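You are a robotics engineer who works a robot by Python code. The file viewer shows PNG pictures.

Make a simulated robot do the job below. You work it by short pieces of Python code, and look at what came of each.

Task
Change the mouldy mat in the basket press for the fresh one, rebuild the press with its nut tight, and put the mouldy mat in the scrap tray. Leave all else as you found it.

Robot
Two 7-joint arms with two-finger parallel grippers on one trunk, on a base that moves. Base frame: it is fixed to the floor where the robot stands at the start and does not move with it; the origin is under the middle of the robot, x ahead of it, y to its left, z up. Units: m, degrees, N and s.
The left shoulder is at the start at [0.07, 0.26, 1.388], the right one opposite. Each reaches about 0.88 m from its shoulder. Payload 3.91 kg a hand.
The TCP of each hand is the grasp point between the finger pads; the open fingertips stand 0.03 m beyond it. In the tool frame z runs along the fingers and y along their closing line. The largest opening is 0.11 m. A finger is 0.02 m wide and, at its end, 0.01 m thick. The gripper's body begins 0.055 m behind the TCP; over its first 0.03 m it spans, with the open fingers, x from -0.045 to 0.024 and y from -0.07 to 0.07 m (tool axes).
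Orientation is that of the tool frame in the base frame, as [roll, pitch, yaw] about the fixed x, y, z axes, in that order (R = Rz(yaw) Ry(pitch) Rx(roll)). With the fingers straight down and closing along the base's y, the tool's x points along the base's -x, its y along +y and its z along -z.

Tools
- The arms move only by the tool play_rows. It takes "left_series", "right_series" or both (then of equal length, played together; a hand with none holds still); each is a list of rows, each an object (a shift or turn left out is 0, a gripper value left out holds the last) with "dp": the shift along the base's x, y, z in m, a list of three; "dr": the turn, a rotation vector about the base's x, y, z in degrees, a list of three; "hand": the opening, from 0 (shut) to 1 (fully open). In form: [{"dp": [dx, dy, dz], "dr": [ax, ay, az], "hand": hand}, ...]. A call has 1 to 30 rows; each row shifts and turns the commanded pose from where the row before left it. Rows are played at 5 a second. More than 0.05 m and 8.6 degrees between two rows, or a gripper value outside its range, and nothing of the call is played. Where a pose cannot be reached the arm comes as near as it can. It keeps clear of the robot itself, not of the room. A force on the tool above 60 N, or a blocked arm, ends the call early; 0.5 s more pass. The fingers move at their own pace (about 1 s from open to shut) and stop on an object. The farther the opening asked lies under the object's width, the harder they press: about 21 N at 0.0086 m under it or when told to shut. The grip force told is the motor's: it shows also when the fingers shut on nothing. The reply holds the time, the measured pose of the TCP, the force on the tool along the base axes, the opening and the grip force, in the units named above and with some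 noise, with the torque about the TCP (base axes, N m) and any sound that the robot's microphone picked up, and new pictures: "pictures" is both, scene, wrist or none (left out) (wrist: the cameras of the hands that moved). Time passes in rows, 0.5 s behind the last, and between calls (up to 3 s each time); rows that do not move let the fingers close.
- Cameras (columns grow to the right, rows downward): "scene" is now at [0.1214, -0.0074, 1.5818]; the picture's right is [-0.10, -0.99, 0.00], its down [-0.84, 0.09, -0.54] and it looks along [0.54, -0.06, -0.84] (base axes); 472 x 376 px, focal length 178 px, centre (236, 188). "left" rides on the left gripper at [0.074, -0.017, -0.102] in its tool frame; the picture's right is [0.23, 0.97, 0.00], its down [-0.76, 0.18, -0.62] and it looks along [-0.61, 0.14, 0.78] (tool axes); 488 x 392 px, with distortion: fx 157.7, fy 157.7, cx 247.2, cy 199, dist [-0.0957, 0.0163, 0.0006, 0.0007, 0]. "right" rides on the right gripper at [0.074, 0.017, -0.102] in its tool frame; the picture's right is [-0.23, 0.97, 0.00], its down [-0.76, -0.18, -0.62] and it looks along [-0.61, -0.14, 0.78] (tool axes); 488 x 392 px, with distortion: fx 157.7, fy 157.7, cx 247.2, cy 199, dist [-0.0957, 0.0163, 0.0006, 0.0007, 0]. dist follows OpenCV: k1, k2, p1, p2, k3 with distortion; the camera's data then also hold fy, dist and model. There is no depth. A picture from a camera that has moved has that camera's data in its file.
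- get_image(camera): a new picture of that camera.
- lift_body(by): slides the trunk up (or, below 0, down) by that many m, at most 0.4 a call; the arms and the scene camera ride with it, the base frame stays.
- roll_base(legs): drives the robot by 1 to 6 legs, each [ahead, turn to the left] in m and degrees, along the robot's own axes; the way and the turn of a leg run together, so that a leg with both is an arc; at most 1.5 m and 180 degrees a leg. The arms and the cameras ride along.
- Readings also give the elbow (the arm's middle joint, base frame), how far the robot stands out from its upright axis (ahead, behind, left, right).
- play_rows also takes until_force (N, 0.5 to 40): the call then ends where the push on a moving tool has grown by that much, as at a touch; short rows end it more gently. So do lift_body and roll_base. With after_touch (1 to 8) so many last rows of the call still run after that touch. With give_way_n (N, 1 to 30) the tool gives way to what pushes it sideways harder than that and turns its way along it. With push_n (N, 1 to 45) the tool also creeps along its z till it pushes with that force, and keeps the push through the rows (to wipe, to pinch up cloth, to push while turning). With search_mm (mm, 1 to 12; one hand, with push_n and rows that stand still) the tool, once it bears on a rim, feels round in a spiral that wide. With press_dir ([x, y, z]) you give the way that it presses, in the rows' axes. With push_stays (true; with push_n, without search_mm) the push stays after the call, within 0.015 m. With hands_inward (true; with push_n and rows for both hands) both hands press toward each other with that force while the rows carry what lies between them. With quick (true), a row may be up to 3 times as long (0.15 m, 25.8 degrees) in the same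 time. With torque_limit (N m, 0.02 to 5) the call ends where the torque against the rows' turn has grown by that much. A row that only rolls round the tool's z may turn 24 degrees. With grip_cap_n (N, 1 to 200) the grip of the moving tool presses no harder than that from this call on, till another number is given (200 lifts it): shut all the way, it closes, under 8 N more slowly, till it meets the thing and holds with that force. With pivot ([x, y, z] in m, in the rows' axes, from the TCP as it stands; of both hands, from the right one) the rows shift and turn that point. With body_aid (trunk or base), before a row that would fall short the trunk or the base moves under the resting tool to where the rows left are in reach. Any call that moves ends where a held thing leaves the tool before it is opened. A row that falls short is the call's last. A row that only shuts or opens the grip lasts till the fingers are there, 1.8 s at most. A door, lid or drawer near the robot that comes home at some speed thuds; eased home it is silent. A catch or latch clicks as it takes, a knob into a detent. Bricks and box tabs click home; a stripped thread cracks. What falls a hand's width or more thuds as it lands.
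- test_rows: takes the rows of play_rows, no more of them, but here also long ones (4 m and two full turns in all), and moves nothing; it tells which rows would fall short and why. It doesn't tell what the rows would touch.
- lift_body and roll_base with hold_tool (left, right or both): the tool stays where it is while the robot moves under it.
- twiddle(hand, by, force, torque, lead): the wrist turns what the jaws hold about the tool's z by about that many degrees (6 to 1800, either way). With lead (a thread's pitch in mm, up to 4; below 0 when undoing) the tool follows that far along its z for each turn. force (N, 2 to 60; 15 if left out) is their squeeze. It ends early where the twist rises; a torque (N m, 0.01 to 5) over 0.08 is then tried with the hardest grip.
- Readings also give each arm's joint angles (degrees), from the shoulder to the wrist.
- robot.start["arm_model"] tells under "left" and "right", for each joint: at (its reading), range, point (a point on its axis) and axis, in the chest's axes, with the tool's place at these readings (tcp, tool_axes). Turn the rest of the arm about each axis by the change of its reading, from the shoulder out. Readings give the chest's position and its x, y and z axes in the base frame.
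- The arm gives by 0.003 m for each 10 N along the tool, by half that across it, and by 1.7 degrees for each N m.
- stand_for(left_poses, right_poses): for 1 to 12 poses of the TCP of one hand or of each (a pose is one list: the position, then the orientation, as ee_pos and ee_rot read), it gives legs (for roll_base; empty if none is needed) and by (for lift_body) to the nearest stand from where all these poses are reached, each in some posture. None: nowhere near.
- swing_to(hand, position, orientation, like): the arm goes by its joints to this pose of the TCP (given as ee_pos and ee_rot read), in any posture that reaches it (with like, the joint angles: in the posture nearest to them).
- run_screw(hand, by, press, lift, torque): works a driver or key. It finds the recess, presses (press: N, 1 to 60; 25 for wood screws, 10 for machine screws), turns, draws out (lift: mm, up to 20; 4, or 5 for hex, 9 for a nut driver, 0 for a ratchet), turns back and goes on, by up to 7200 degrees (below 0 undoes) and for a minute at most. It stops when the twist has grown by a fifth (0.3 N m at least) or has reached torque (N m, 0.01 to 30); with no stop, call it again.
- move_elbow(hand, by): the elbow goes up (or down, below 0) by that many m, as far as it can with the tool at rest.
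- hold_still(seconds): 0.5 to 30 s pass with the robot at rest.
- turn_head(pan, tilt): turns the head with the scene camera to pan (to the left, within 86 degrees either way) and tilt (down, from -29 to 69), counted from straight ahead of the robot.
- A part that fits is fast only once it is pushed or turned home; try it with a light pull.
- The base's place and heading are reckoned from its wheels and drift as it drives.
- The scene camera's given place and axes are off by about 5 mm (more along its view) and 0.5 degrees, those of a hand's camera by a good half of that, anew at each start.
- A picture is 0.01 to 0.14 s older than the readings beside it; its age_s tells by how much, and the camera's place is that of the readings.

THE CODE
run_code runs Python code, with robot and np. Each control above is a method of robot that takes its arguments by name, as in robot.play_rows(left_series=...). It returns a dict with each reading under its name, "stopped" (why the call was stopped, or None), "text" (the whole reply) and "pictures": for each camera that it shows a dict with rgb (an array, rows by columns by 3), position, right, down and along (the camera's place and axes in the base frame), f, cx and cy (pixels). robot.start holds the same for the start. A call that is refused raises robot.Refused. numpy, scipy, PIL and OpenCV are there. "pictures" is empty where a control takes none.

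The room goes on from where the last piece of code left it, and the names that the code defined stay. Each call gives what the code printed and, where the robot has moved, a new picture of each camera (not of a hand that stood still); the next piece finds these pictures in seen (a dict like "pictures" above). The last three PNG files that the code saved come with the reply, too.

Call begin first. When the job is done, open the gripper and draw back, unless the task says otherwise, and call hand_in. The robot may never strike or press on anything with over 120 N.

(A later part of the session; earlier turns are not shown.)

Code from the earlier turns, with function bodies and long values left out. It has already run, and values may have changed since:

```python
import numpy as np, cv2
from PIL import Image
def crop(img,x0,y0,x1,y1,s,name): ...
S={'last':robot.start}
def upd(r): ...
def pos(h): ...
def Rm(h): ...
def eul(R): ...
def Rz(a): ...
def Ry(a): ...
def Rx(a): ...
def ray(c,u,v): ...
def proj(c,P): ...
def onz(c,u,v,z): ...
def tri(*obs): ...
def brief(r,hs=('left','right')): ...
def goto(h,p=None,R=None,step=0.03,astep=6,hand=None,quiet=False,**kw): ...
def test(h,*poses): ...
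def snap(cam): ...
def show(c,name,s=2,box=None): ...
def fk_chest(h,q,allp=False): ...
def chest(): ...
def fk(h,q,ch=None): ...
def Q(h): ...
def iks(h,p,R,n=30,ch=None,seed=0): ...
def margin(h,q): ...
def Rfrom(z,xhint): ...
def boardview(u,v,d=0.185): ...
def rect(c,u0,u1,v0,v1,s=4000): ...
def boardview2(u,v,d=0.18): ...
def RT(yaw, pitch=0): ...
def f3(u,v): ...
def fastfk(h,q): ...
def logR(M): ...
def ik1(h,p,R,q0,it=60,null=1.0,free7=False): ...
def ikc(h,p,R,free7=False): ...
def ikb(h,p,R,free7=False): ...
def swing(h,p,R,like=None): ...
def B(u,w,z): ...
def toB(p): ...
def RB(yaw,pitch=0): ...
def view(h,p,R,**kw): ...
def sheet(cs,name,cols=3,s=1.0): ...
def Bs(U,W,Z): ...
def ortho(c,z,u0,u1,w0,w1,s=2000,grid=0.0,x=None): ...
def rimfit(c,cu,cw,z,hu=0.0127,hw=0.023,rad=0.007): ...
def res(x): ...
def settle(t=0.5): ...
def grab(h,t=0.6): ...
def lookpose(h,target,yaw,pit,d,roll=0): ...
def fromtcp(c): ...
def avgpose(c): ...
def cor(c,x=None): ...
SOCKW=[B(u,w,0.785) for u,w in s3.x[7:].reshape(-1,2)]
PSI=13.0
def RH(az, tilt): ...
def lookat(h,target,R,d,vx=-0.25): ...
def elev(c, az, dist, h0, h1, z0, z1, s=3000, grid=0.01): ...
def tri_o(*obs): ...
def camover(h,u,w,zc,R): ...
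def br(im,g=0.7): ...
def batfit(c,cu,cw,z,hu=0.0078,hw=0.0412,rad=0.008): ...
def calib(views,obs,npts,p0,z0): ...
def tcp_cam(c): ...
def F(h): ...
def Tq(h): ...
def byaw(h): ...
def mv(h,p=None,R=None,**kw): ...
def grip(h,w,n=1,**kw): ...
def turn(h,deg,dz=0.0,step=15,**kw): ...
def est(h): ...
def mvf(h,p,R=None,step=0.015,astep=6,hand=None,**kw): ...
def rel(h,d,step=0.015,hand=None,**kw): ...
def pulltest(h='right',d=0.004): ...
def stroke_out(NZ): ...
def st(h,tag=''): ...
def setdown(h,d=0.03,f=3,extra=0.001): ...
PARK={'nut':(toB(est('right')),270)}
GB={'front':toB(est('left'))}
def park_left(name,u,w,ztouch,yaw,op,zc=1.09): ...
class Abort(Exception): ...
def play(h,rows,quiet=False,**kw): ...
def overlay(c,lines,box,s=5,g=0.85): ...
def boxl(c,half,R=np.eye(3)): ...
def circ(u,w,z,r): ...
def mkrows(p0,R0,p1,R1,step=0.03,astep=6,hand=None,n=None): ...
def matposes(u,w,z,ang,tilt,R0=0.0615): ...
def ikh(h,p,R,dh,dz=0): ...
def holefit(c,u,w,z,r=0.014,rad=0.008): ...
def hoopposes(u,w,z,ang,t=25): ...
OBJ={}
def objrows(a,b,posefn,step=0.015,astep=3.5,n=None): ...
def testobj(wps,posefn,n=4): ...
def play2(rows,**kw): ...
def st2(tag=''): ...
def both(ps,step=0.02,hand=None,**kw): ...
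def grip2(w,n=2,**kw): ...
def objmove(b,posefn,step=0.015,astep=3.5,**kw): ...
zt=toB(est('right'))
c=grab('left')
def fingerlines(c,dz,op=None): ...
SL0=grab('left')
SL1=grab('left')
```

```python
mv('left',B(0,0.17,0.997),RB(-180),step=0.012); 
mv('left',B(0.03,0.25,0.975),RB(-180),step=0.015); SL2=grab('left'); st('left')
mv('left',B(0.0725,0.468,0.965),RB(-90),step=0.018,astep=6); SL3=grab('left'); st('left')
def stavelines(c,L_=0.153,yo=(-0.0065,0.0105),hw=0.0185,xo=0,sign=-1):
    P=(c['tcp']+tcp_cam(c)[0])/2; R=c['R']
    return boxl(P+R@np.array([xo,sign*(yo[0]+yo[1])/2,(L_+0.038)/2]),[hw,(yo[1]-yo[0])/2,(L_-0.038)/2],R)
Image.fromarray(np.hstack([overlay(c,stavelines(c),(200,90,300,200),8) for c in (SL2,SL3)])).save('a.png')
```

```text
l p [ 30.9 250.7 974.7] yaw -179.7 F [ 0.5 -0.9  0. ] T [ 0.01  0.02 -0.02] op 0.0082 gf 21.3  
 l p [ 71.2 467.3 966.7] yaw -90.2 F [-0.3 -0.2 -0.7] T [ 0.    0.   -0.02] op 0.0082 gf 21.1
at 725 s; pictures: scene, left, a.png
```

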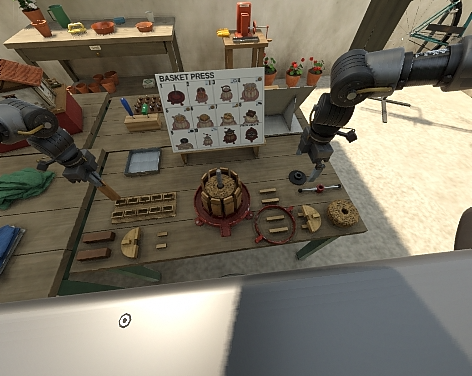

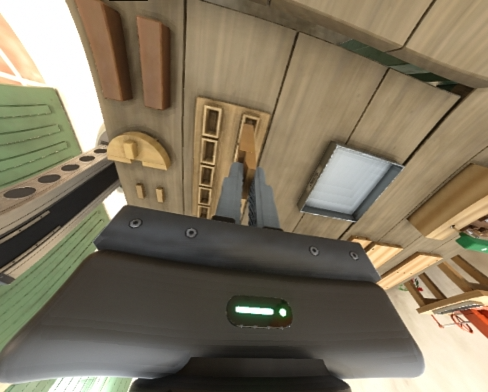

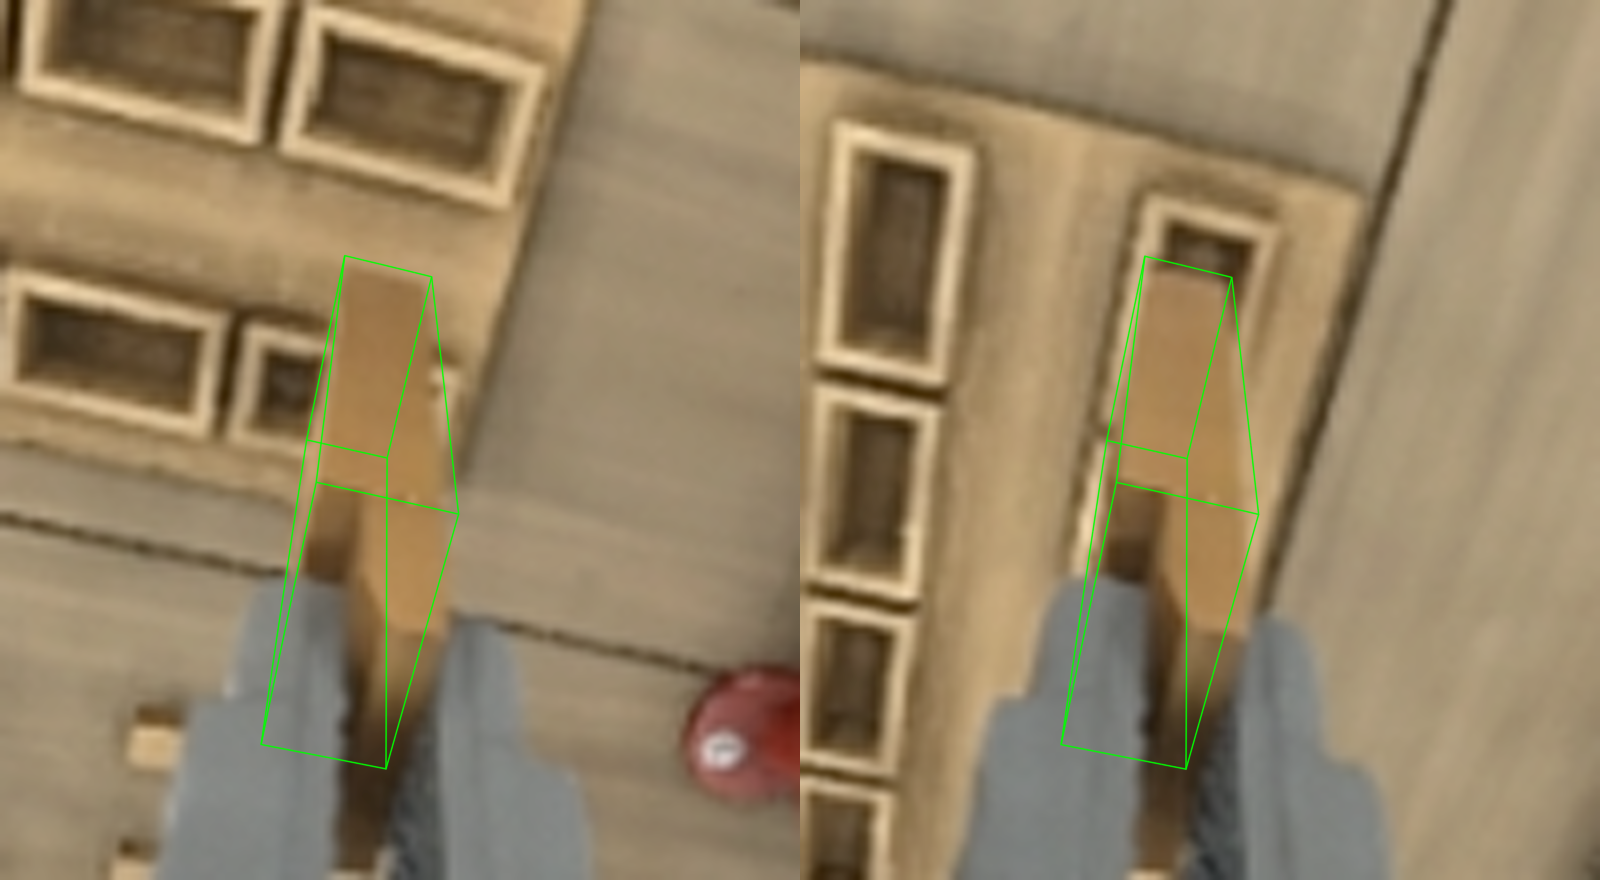

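```python
mvf('left',B(0.0745,0.4687,0.943),RB(-90),step=0.01); c=grab('left'); st('left'); print(toB(est('left')))
def sockl(u,w,z,hu=0.0105,hw=0.021): return [[B(u+a*hu,w+b*hw,z) for a,b in ((1,1),(1,-1),(-1,-1),(-1,1),(1,1))]]
Image.fromarray(np.hstack([overlay(c,[],(215,100,285,180),10),overlay(c,stavelines(c)[1:2]+[(l,(255,0,0)) for l in sockl(0.0725,0.4682,0.785)],(215,100,285,180),10)])).save('a.png')
rel('left',[0,0,-0.032],step=0.003,until_force=3.5); st('left','down')
c=grab('left')
```

```text
l p [ 74.7 469.3 942.5] yaw -89.7 F [ 0.6 -0.1  0.4] T [ 0.01 -0.03  0.02] op 0.0082 gf 20.7  
[0.0742 0.4687 0.9428]
down l p [ 73.9 470.3 917.8] yaw -89.7 F [-0.2 -0.6  1.4] T [-0.01  0.03  0.02] op 0.0082 gf 20.8 TOUCH
at 730 s; pictures: scene, left, a.png
```

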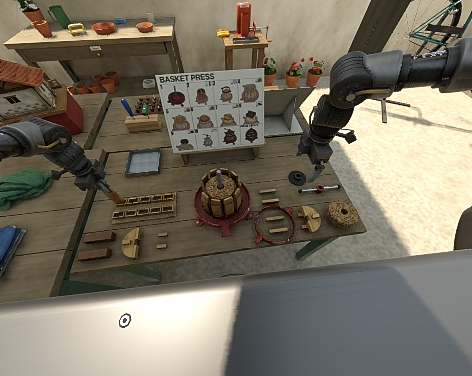

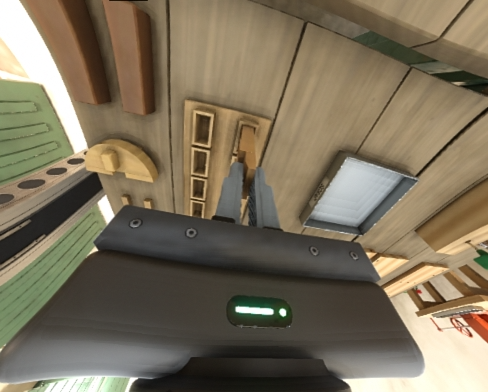

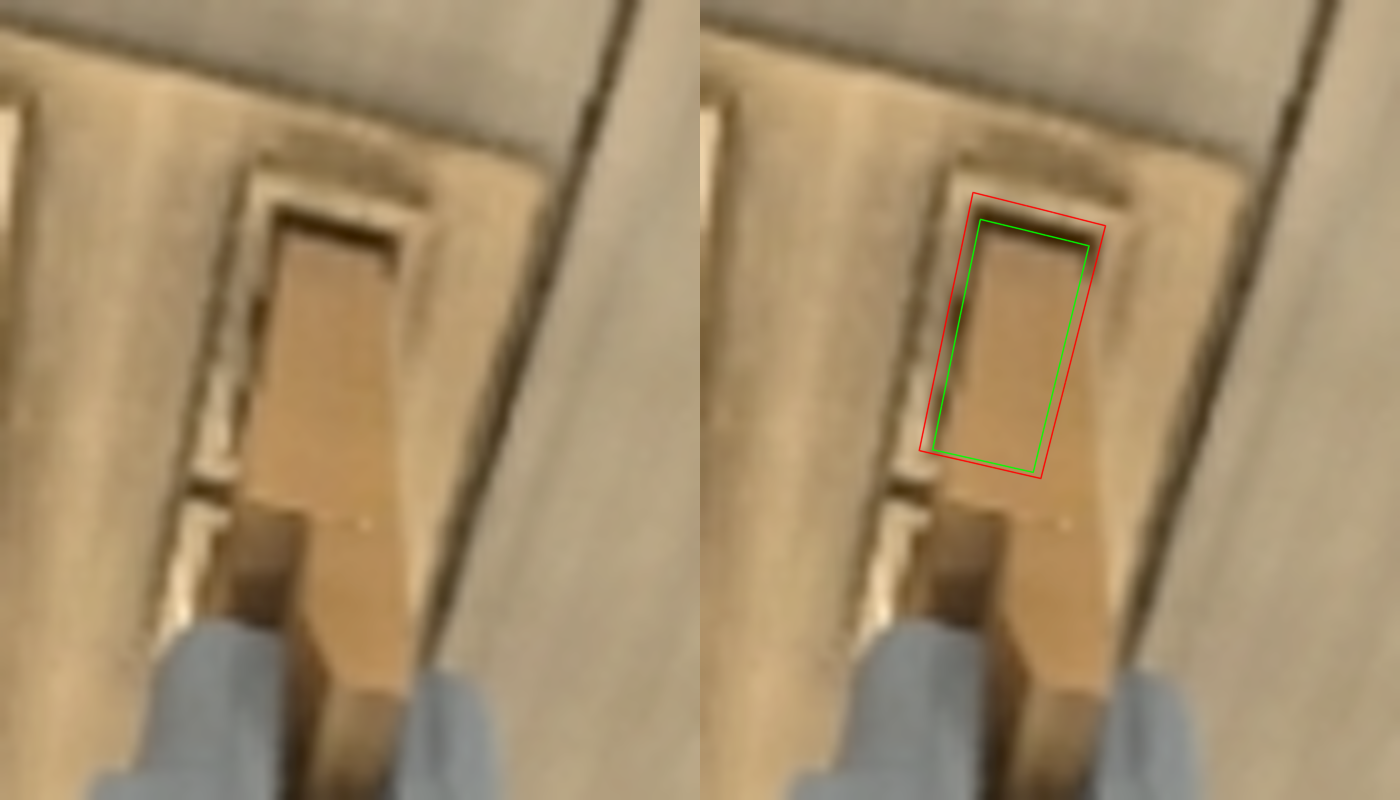

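```python
PARK['staveL']=(toB(est('left')),-90)
grip('left',0.026); rel('left',[0,0,0.04],step=0.01); c=grab('left'); show(c,'b.png',5,(190,80,310,220))
mv('left',B(0.02,0.25,1.08),RB(-150),astep=8,hand=0.0245/0.11); mv('left',B(0,0.0,1.09),RB(-180)); mv('left',B(0,-0.0738,1.08),RB(-180))
mvf('left',B(0,-0.0738,0.99),RB(-180)); c=grab('left'); st('left'); print(Q('left'))
Image.fromarray(np.hstack([overlay(c,fingerlines(c,0.010),(190,70,330,235),5)[:640],br(ortho(c,0.950,-0.04,0.04,-0.11,-0.03,8000,0.005),0.9)])).save('a.png')
RP=[(0,-0.0738,0.997),(0,-0.105,0.997),(-0.06,-0.105,0.997),(-0.125,-0.05,0.997),(-0.125,0.06,0.997),(-0.06,0.18,0.997)]
r=test('left',(B(0,-0.0738,0.96),RB(-180)),*[(B(*p),RB(-180)) for p in RP])
```

```text
l p [ -1.7 -72.4 989.7] yaw 179.8 F [ 0.9  0.4 -0.4] T [-0.03 -0.    0.  ] op 0.0241 gf 0.0  
[  95.   -12.8 -116.2   72.9  -64.9   12.3   -0.9]
every row is in reach
at 742 s; pictures: scene, left, b.png, a.png
```

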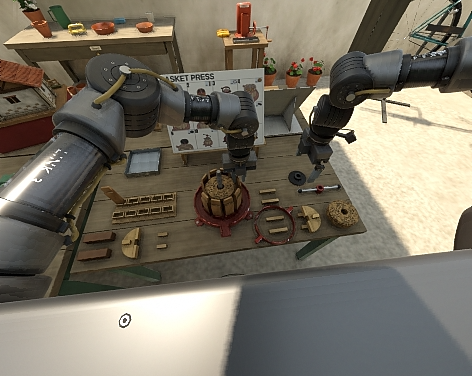

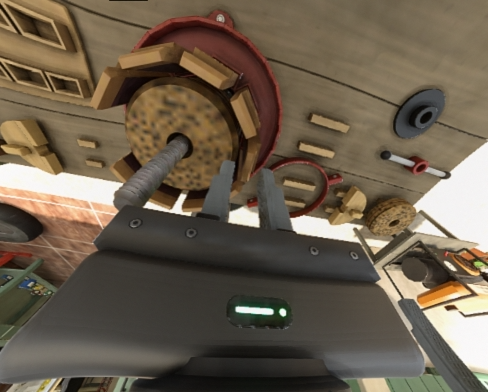

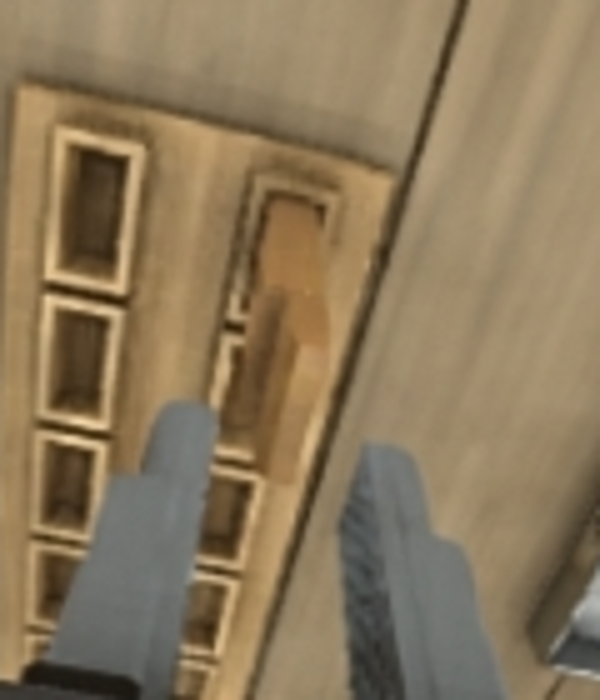

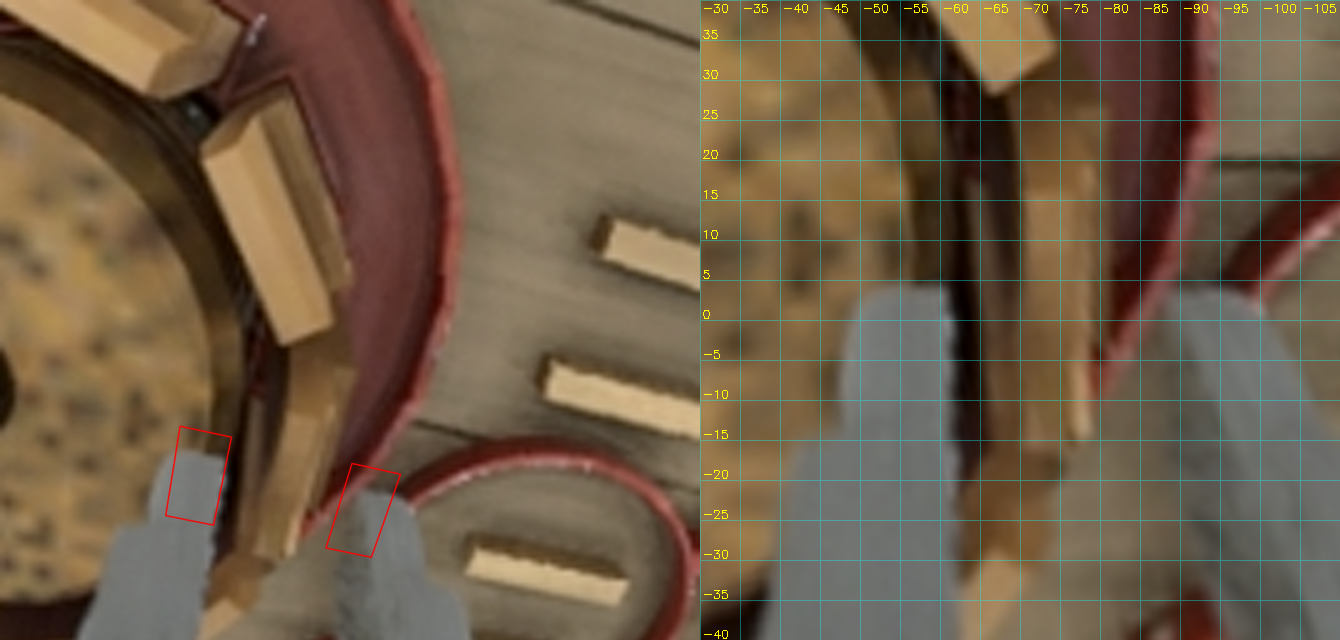

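```python
rel('left',[0.001,-0.0005,0]); rel('left',[0,0,-0.034],step=0.003,until_force=3.5); st('left','touch')
assert abs(toB(pos('left'))[2]-0.960)<0.005
rel('left',[0,0,0.0005]); grip('left',0,2); st('left','grip'); GB['staveR']=(toB(est('left')),Rm('left')); SR0=grab('left')
rel('left',[0,0,0.012],step=0.004); st('left','lift')
r=rel('left',[0,0,0.025],step=0.004,until_force=6); st('left','lift'); assert not r['stopped']; SR1=grab('left')
for p in RP[1:]: mv('left',B(*p),RB(-180),step=0.014)
st('left')
mv('left',B(0.0,0.30,0.975),RB(-135),step=0.018,astep=6)
mv('left',B(0.0705,0.36,0.965),RB(-90),step=0.018,astep=6)
mvf('left',B(0.0705,0.3603,0.943),RB(-90),step=0.01); c=grab('left'); st('left'); print(toB(est('left')),GB['staveR'][0])
Image.fromarray(np.hstack([overlay(c,[],(215,100,285,180),10),overlay(c,stavelines(c,sign=1)[1:2]+[(l,(255,0,0)) for l in sockl(0.0724,0.3598,0.785)],(215,100,285,180),10)])).save('a.png')
```

```text
touch l p [ -0.9 -72.8 960. ] yaw 179.8 F [-0.8 -0.   1.2] T [0.02 0.05 0.01] op 0.0241 gf 0.4 TOUCH 
grip l p [ -1.6 -73.1 960.3] yaw 179.7 F [-0.4 -0.4 -0.3] T [-0.04 -0.01  0.01] op 0.0084 gf 21.4  
lift l p [  0.2 -73.8 972.7] yaw 179.7 F [-0.6 -0.6 -0.8] T [-0.03  0.03  0.01] op 0.0084 gf 21.2  
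lift l p [  0.6 -73.  997.7] yaw 179.7 F [-0.3  0.5  0.3] T [-0.01  0.03 -0.03] op 0.0084 gf 20.9  
 l p [-59.7 181.7 997.3] yaw -179.9 F [-0.4  0.2 -0.8] T [-0.02 -0.03 -0.03] op 0.0084 gf 20.3  
 l p [ 68.8 360.  943.1] yaw -90.1 F [-0.8  0.9 -2.1] T [-0.   -0.01  0.  ] op 0.0084 gf 20.7  
[0.0691 0.3596 0.9432] [-0.001  -0.0727  0.9604]
at 768 s; pictures: scene, left, a.png
```

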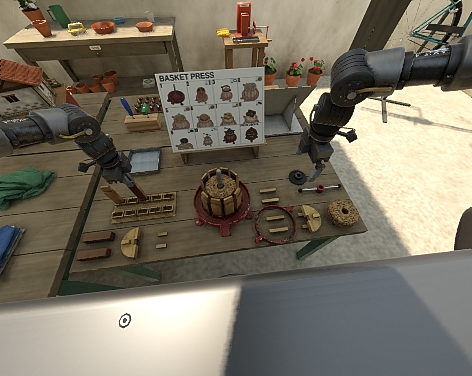

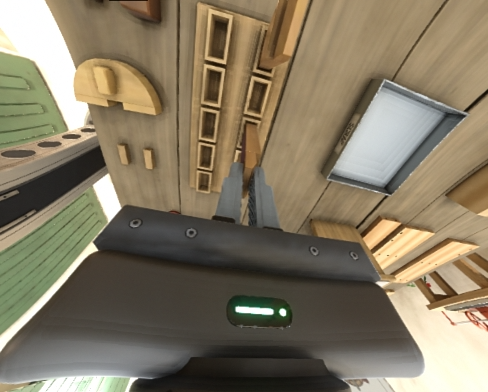

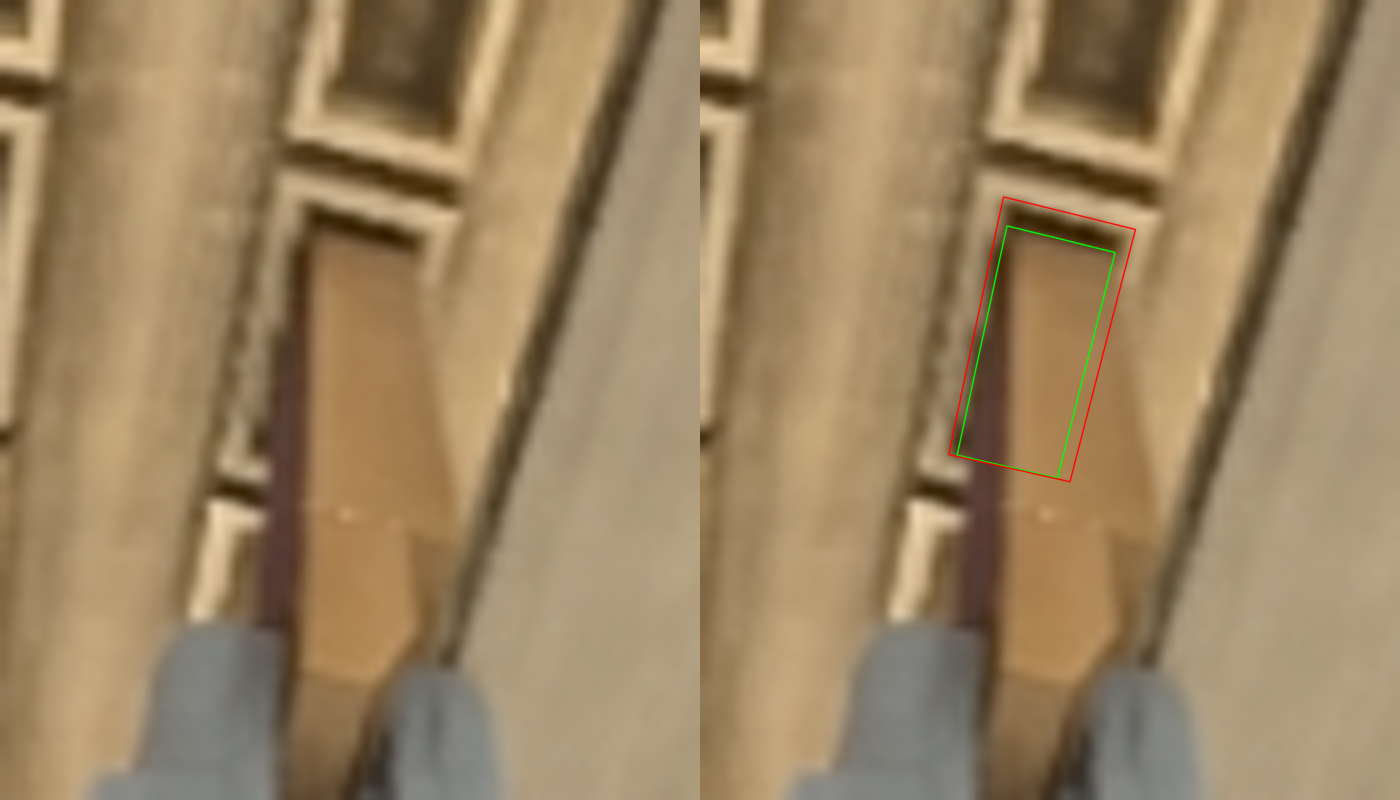

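```python
rel('left',[0,0,-0.032],step=0.003,until_force=3.5); st('left','down')
assert toB(pos('left'))[2]<0.923
PARK['staveR']=(toB(est('left')),-90)
grip('left',0.026); rel('left',[0,0,0.05],step=0.01)
mv('left',B(0.0,0.25,0.99),RB(-90,10),hand=0.012/0.11)
c=view('left',B(0.0,0.12,0.87),RB(-90,35))
print(toB(cor(c)['position']))
Image.fromarray(elev(c,90,0.0615,-0.05,0.05,0.79,0.96,5000)).save('a.png')
grip('left',0.06); c2=grab('left'); Image.fromarray(np.hstack([elev(c2,90,0.0615,-0.05,0.05,0.79,0.96,5000),elev(c2,90,0.087,-0.05,0.05,0.79,0.96,5000)])).save('a.png')
```

```text
down l p [ 70.6 359.8 918.5] yaw -90.2 F [0.4 0.2 0.1] T [ 0.01  0.02 -0.03] op 0.0084 gf 21.1 TOUCH 
[-0.0136  0.2391  0.9102]
at 779 s; pictures: scene, left, a.png
```

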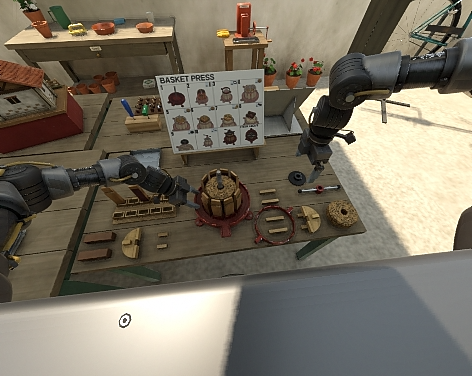

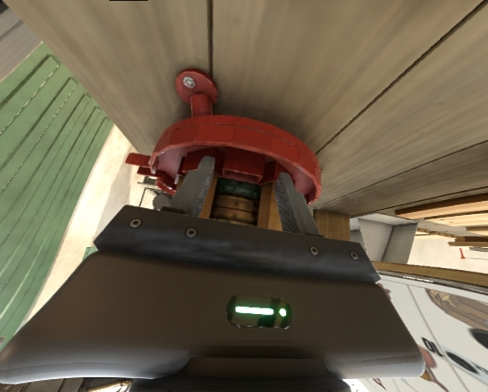

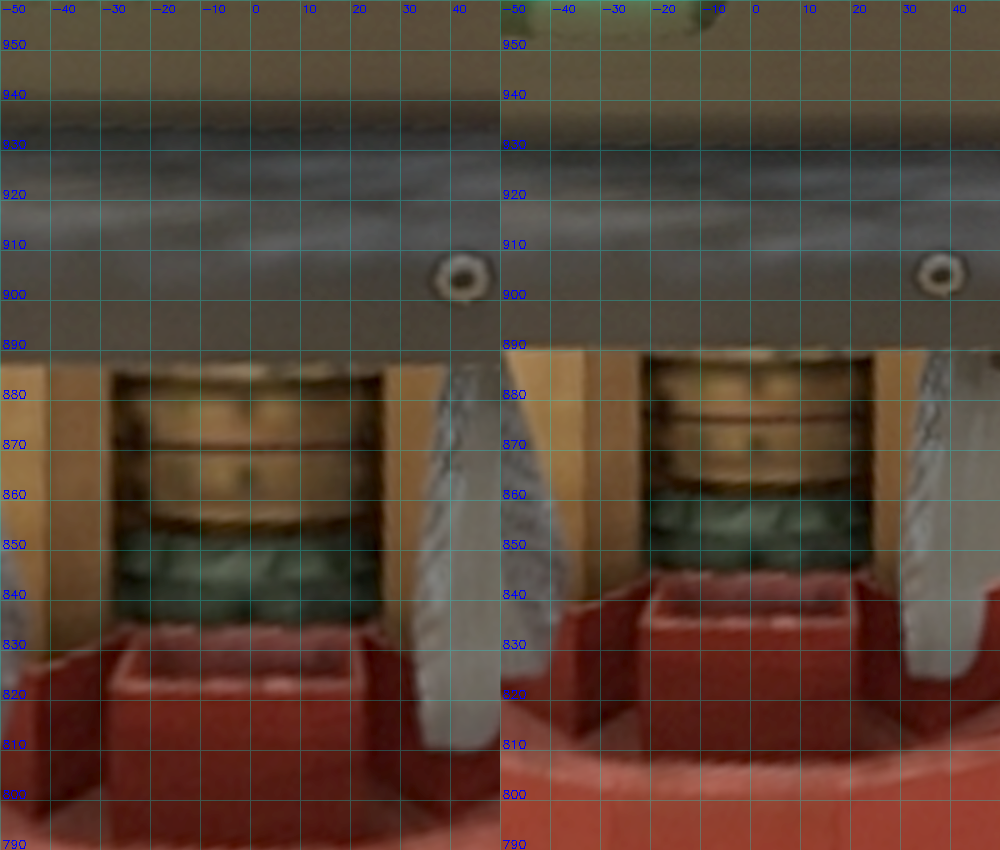

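```python
SQ={'r':0.0612}
def matposes(u,w,z,ang,r=None,tilt=35):
    out={}; r=SQ['r'] if r is None else r
    for h,az in (('left',-90+ang),('right',90+ang)):
        R=RB(az,tilt); d=Rz(PSI+az)@np.array([1.,0,0])
        out[h]=(B(u,w,z)-d*r-R@np.array([-0.01,0,0.03]),R)
    return out
GOP=0.012
ps=matposes(0,0,0.912,0,r=0.10)
mv('left',*ps['left'],hand=GOP/0.11)
mv('right',B(0,-0.2,1.0),RB(90,35),hand=GOP/0.11); mv('right',*ps['right'])
both(matposes(0,0,0.912,0,r=0.075),step=0.008); st2()
cl,cr=grab('left'),grab('right')
Image.fromarray(np.hstack([overlay(c,[],(180,110,320,240),5,0.75) for c in (cl,cr)])).save('a.png')
testobj([(0,0,0.912,0),(0,0,1.062,0),(-0.09,-0.10,1.062,12),(-0.127,-0.218,1.0,25),(-0.127,-0.218,0.92,30),(-0.127,-0.218,0.80,34)],matposes,n=5)
```

```text
l p [ -1.9 100.9 931.4] yaw -90.3 F [ 0.1 -0.1  0.1] T [ 0.    0.02 -0.01] op 0.0121 gf 0.0  
 r p [  -0.  -100.2  931.3] yaw 90.3 F [-0.6 -0.7 -0.1] T [-0.01  0.01  0.  ] op 0.012 gf 0.0  
every row is in reach
at 787 s; pictures: scene, right, left, a.png
```

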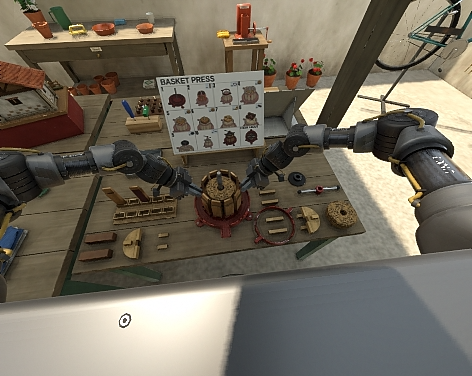

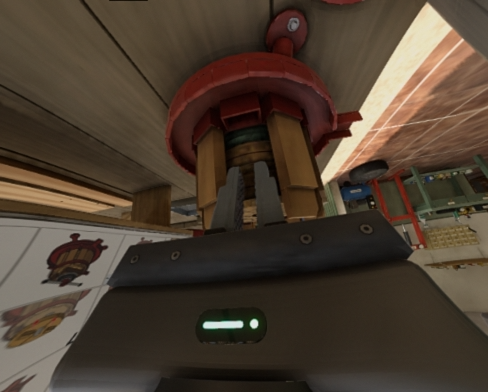

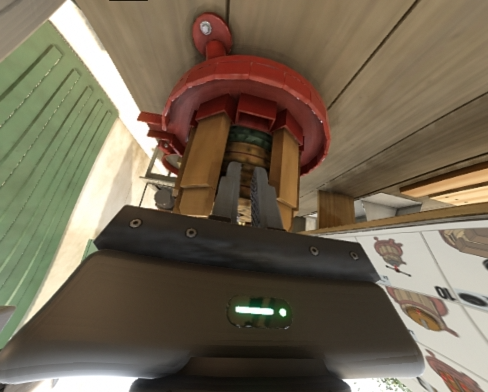

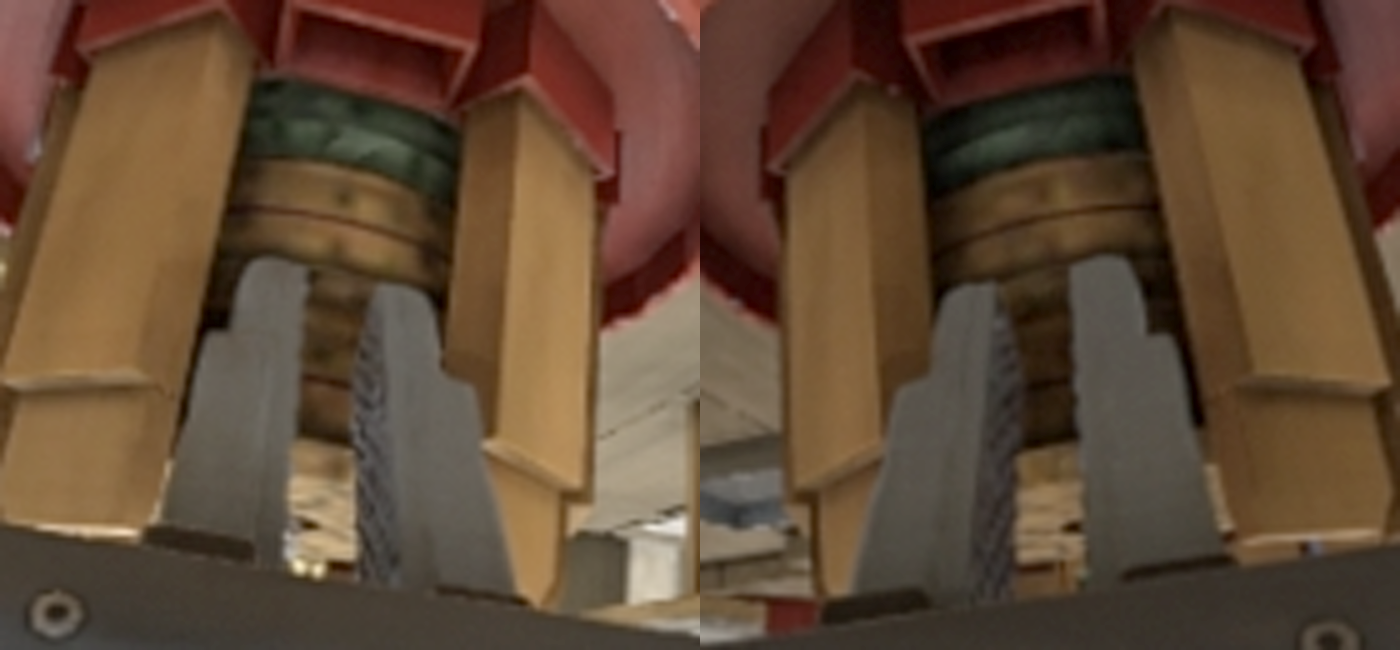

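```python
def axis(): return np.array([np.sin(np.radians(OBJ['p'][3])),-np.cos(np.radians(OBJ['p'][3])),0])   # left -> right, bench frame
def sqf(): a=axis(); return -F('left')@a, F('right')@a
def inward(dl,dr=None,step=0.002):
    dr=dl if dr is None else dr; a=Rz(PSI)@axis(); n=int(max(1,np.ceil(max(abs(dl),abs(dr))/step)))
    return play2({'left':[{'dp':(a*dl/n).tolist()}]*n,'right':[{'dp':(-a*dr/n).tolist()}]*n})
def squeeze(target=15,maxd=0.012,verbose=True):
    tot=0
    for k in range(14):
        fl,fr=sqf(); f=min(fl,fr)
        if verbose: print('  sq',round(tot*1000,1),round(fl,1),round(fr,1))
        if abs((fl+fr)/2-target)<2: return tot
        if max(fl,fr)>target+8 and f<target-2: raise Abort('one-sided force')
        d=np.clip((target-(fl+fr)/2)*0.00019,-0.0015,0.0015); inward(d); tot+=d
        if tot>maxd: raise Abort('no contact')
    return tot
OBJ['p']=(0,0,0.912,0)
rel('left',[0.0015,0,0])
inward(0.010,step=0.003); st2()
tot=squeeze(); st2()
objmove((0,0,0.918,0),matposes,step=0.002); settle(1); st2('lift')
cl,cr=grab('left'),grab('right')
Image.fromarray(np.hstack([overlay(c,[],(180,110,320,240),5,0.75) for c in (cl,cr)])).save('a.png')
```

```text
l p [  0.4  91.5 929.8] yaw -90.3 F [-0.7  0.6  0.5] T [-0.   -0.02 -0.01] op 0.0121 gf 0.0  
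 r p [ -1.  -90.  932.5] yaw 90.2 F [ 0.4  0.9 -0.4] T [-0.02  0.    0.03] op 0.012 gf 0.0  
  sq 0 0.6 -0.9
  sq 1.5 -0.6 0.1
  sq 3.0 -0.4 0.0
  sq 4.5 0.7 -0.2
  sq 6.0 2.2 2.2
  sq 7.5 4.8 4.0
  sq 9.0 7.2 9.0
  sq 10.3 11.0 11.6
  sq 11.0 13.0 13.0
 l p [  1.3  84.1 930.7] yaw -90.2 F [-0.9 13.   0.5] T [ 0.21  0.   -0.07] op 0.0129 gf 1.7  
 r p [  0.3 -86.2 930.3] yaw 90.0 F [ -0.6 -13.    0.1] T [-0.24  0.02 -0.01] op 0.0126 gf 1.4  
lift l p [  2.3  85.3 935.1] yaw -90.1 F [-1.5 13.4  1.1] T [ 0.24  0.04 -0.01] op 0.013 gf 2.0  
lift r p [  1.  -84.  936.4] yaw 90.2 F [ -0.4 -13.4  -1.4] T [-0.28  0.02  0.  ] op 0.0127 gf 1.8
at 796 s; pictures: scene, right, left, a.png
```

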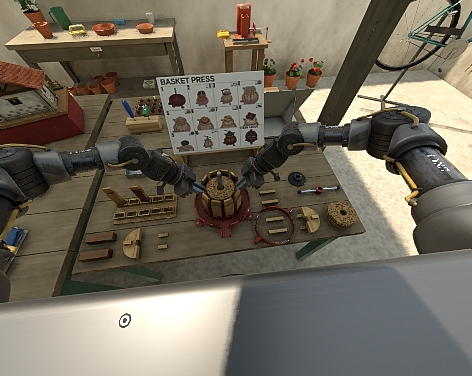

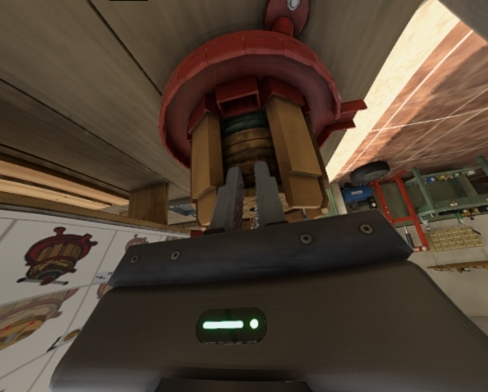

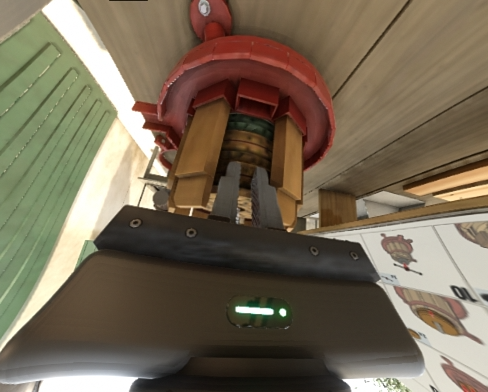

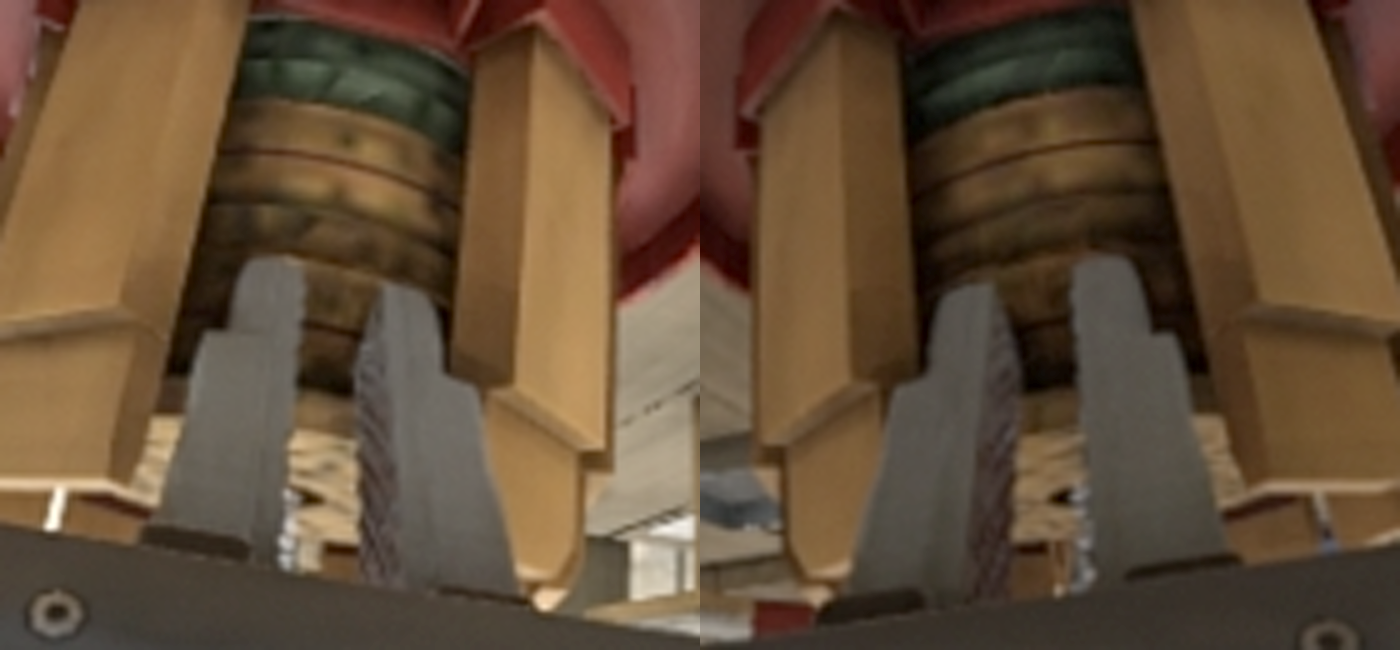

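```python
objmove((0,0,0.928,0),matposes,step=0.002); settle(1.5); st2('lift')
cl2,cr2=grab('left'),grab('right')
Image.fromarray(np.hstack([overlay(c,[],(180,110,320,240),5,0.75) for c in (cl2,cr2)])).save('a.png')
```

```text
lift l p [  2.1  83.1 947.3] yaw -90.4 F [-0.   3.5  1.8] T [ 0.02 -0.    0.  ] op 0.0123 gf 0.1  
lift r p [  1.9 -81.6 947.8] yaw 90.3 F [-1.  -4.2  2. ] T [-0.05  0.01  0.01] op 0.0121 gf 0.5
at 801 s; pictures: scene, right, left, a.png
```

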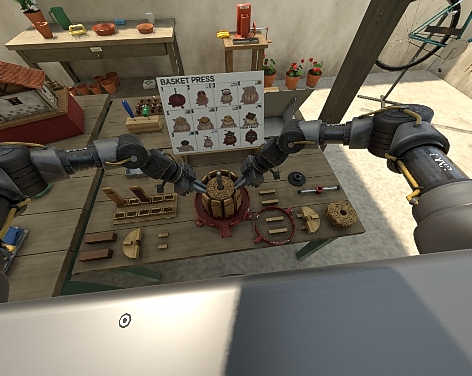

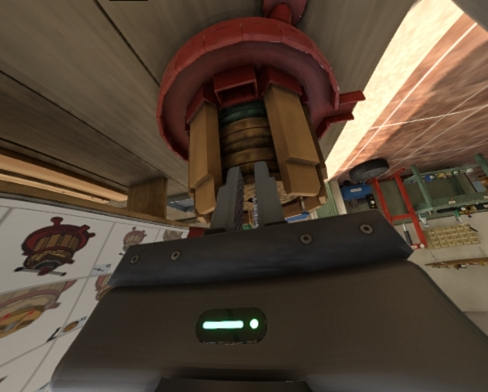

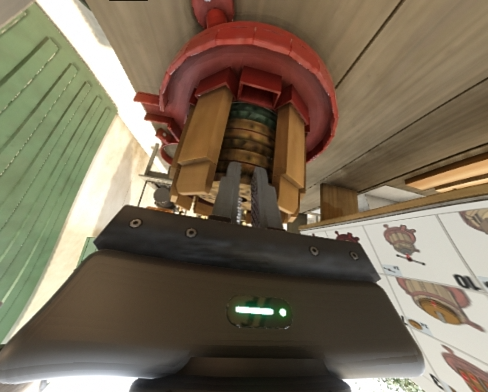

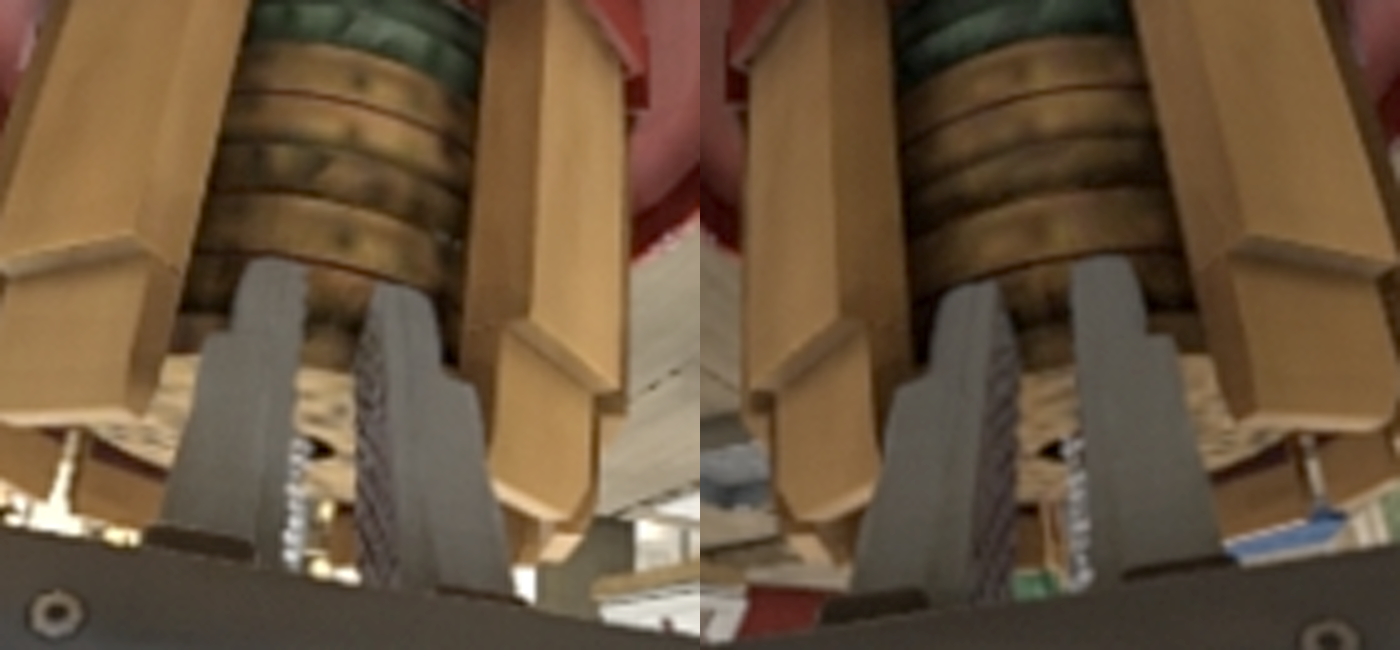

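```python
def line():
    pl,pr=toB(pos('left')),toB(pos('right')); fl,fr=sqf()
    print('z %.4f'%OBJ['p'][2],'half-span %.1f'%(np.linalg.norm((pl-pr)[:2])*500),'zTCP %.1f'%((pl[2]+pr[2])*500),'N %.1f %.1f'%(fl,fr),'Fz %.1f %.1f'%(F('left')[2],F('right')[2]),'op',S['last']['left_opening'])
inward(-0.008); objmove((0,0,0.917,0),matposes,step=0.004); inward(0.008); line()
for z in np.arange(0.915,0.8985,-0.002):
    objmove((0,0,z,0),matposes); line()
    if F('left')[2]>15: break
print('up')
for z in np.arange(OBJ['p'][2]+0.002,0.916,0.002):
    objmove((0,0,z,0),matposes); line()
cl2,cr2=grab('left'),grab('right')
Image.fromarray(np.hstack([overlay(c,[],(180,110,320,240),5,0.75) for c in (cl2,cr2)])).save('a.png')
```

```text
z 0.9170 half-span 85.7 zTCP 935.9 N 11.1 12.1 Fz 0.2 0.9 op 0.0126
z 0.9150 half-span 85.0 zTCP 934.6 N 10.7 12.1 Fz 0.7 0.7 op 0.0126
z 0.9130 half-span 85.7 zTCP 931.7 N 10.2 10.6 Fz 0.2 0.6 op 0.0126
z 0.9110 half-span 85.3 zTCP 930.0 N 11.8 10.6 Fz 0.1 0.4 op 0.0128
z 0.9090 half-span 85.4 zTCP 927.5 N 11.1 11.0 Fz 0.2 0.0 op 0.0129
z 0.9070 half-span 85.6 zTCP 925.8 N 10.3 10.2 Fz 0.3 -0.9 op 0.0129
z 0.9050 half-span 84.8 zTCP 923.1 N 10.9 10.5 Fz -0.6 -0.8 op 0.0129
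z 0.9030 half-span 85.2 zTCP 920.6 N 10.7 13.1 Fz 1.0 1.1 op 0.0128
z 0.9010 half-span 85.5 zTCP 919.6 N 11.4 12.9 Fz 0.0 0.3 op 0.0129
z 0.8990 half-span 85.5 zTCP 917.5 N 12.9 11.0 Fz 0.3 -0.2 op 0.0128
up
z 0.9010 half-span 84.7 zTCP 918.8 N 11.9 11.9 Fz 1.1 -0.5 op 0.0129
z 0.9030 half-span 85.7 zTCP 921.3 N 11.8 11.9 Fz 0.7 0.4 op 0.0128
z 0.9050 half-span 85.8 zTCP 922.6 N 12.3 12.9 Fz -0.4 -0.6 op 0.0129
z 0.9070 half-span 84.8 zTCP 925.8 N 12.7 13.0 Fz -1.0 -0.2 op 0.0128
z 0.9090 half-span 84.9 zTCP 926.5 N 12.9 13.0 Fz -1.2 0.1 op 0.0128
z 0.9110 half-span 85.6 zTCP 928.8 N 13.1 10.1 Fz 0.9 0.4 op 0.0128
z 0.9130 half-span 85.2 zTCP 931.2 N 10.6 11.0 Fz 0.7 0.2 op 0.0125
z 0.9150 half-span 84.8 zTCP 932.6 N 12.5 12.1 Fz -0.3 -0.9 op 0.0129
at 815 s; pictures: scene, right, left, a.png
```

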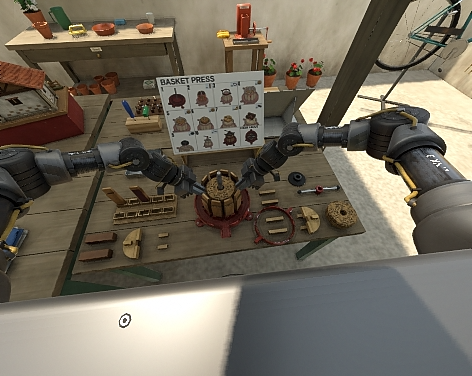

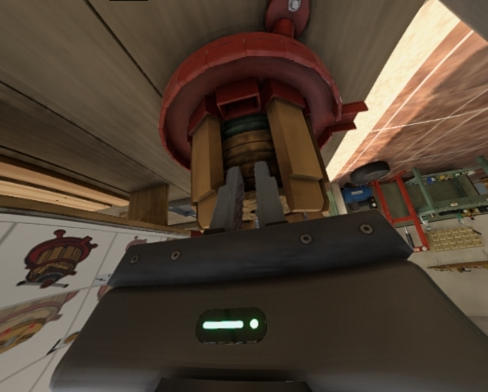

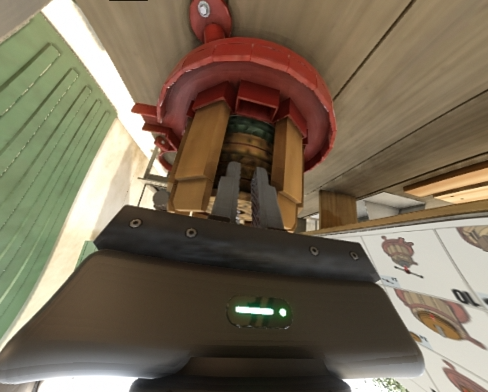

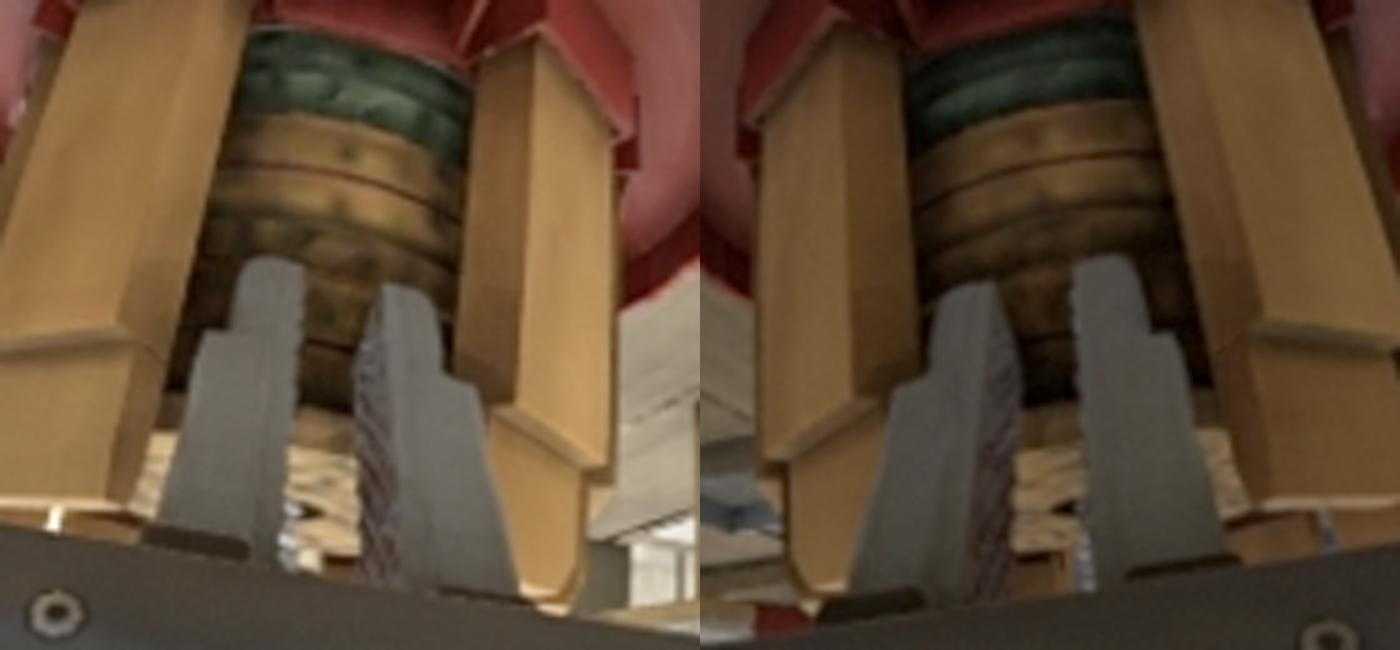

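```python
inward(-0.009); objmove((0,0,0.903,0),matposes,step=0.004); grip2(0); inward(0.005); tot=squeeze(14,verbose=False); line()
for z in np.arange(0.905,0.916,0.002):
    objmove((0,0,z,0),matposes); line()
cl2,cr2=grab('left'),grab('right')
Image.fromarray(np.hstack([overlay(c,[],(180,110,320,240),5,0.75) for c in (cl2,cr2)])).save('a.png')
```

```text
z 0.9030 half-span 87.7 zTCP 922.1 N 12.1 12.8 Fz 0.1 0.0 op 0.0001
z 0.9050 half-span 86.5 zTCP 923.4 N 12.7 12.5 Fz -0.9 0.3 op 0.0001
z 0.9070 half-span 87.9 zTCP 926.1 N 12.2 12.7 Fz 0.1 0.6 op 0.0001
z 0.9090 half-span 87.0 zTCP 927.5 N 11.2 12.1 Fz -0.1 0.5 op 0.0001
z 0.9110 half-span 86.9 zTCP 928.8 N 9.9 10.8 Fz -0.7 0.4 op 0.0001
z 0.9130 half-span 87.1 zTCP 930.5 N 11.3 12.1 Fz -0.4 -1.3 op 0.0001
z 0.9150 half-span 87.3 zTCP 933.8 N 11.4 10.9 Fz 0.3 0.0 op 0.0001
at 826 s; pictures: scene, right, left, a.png
```

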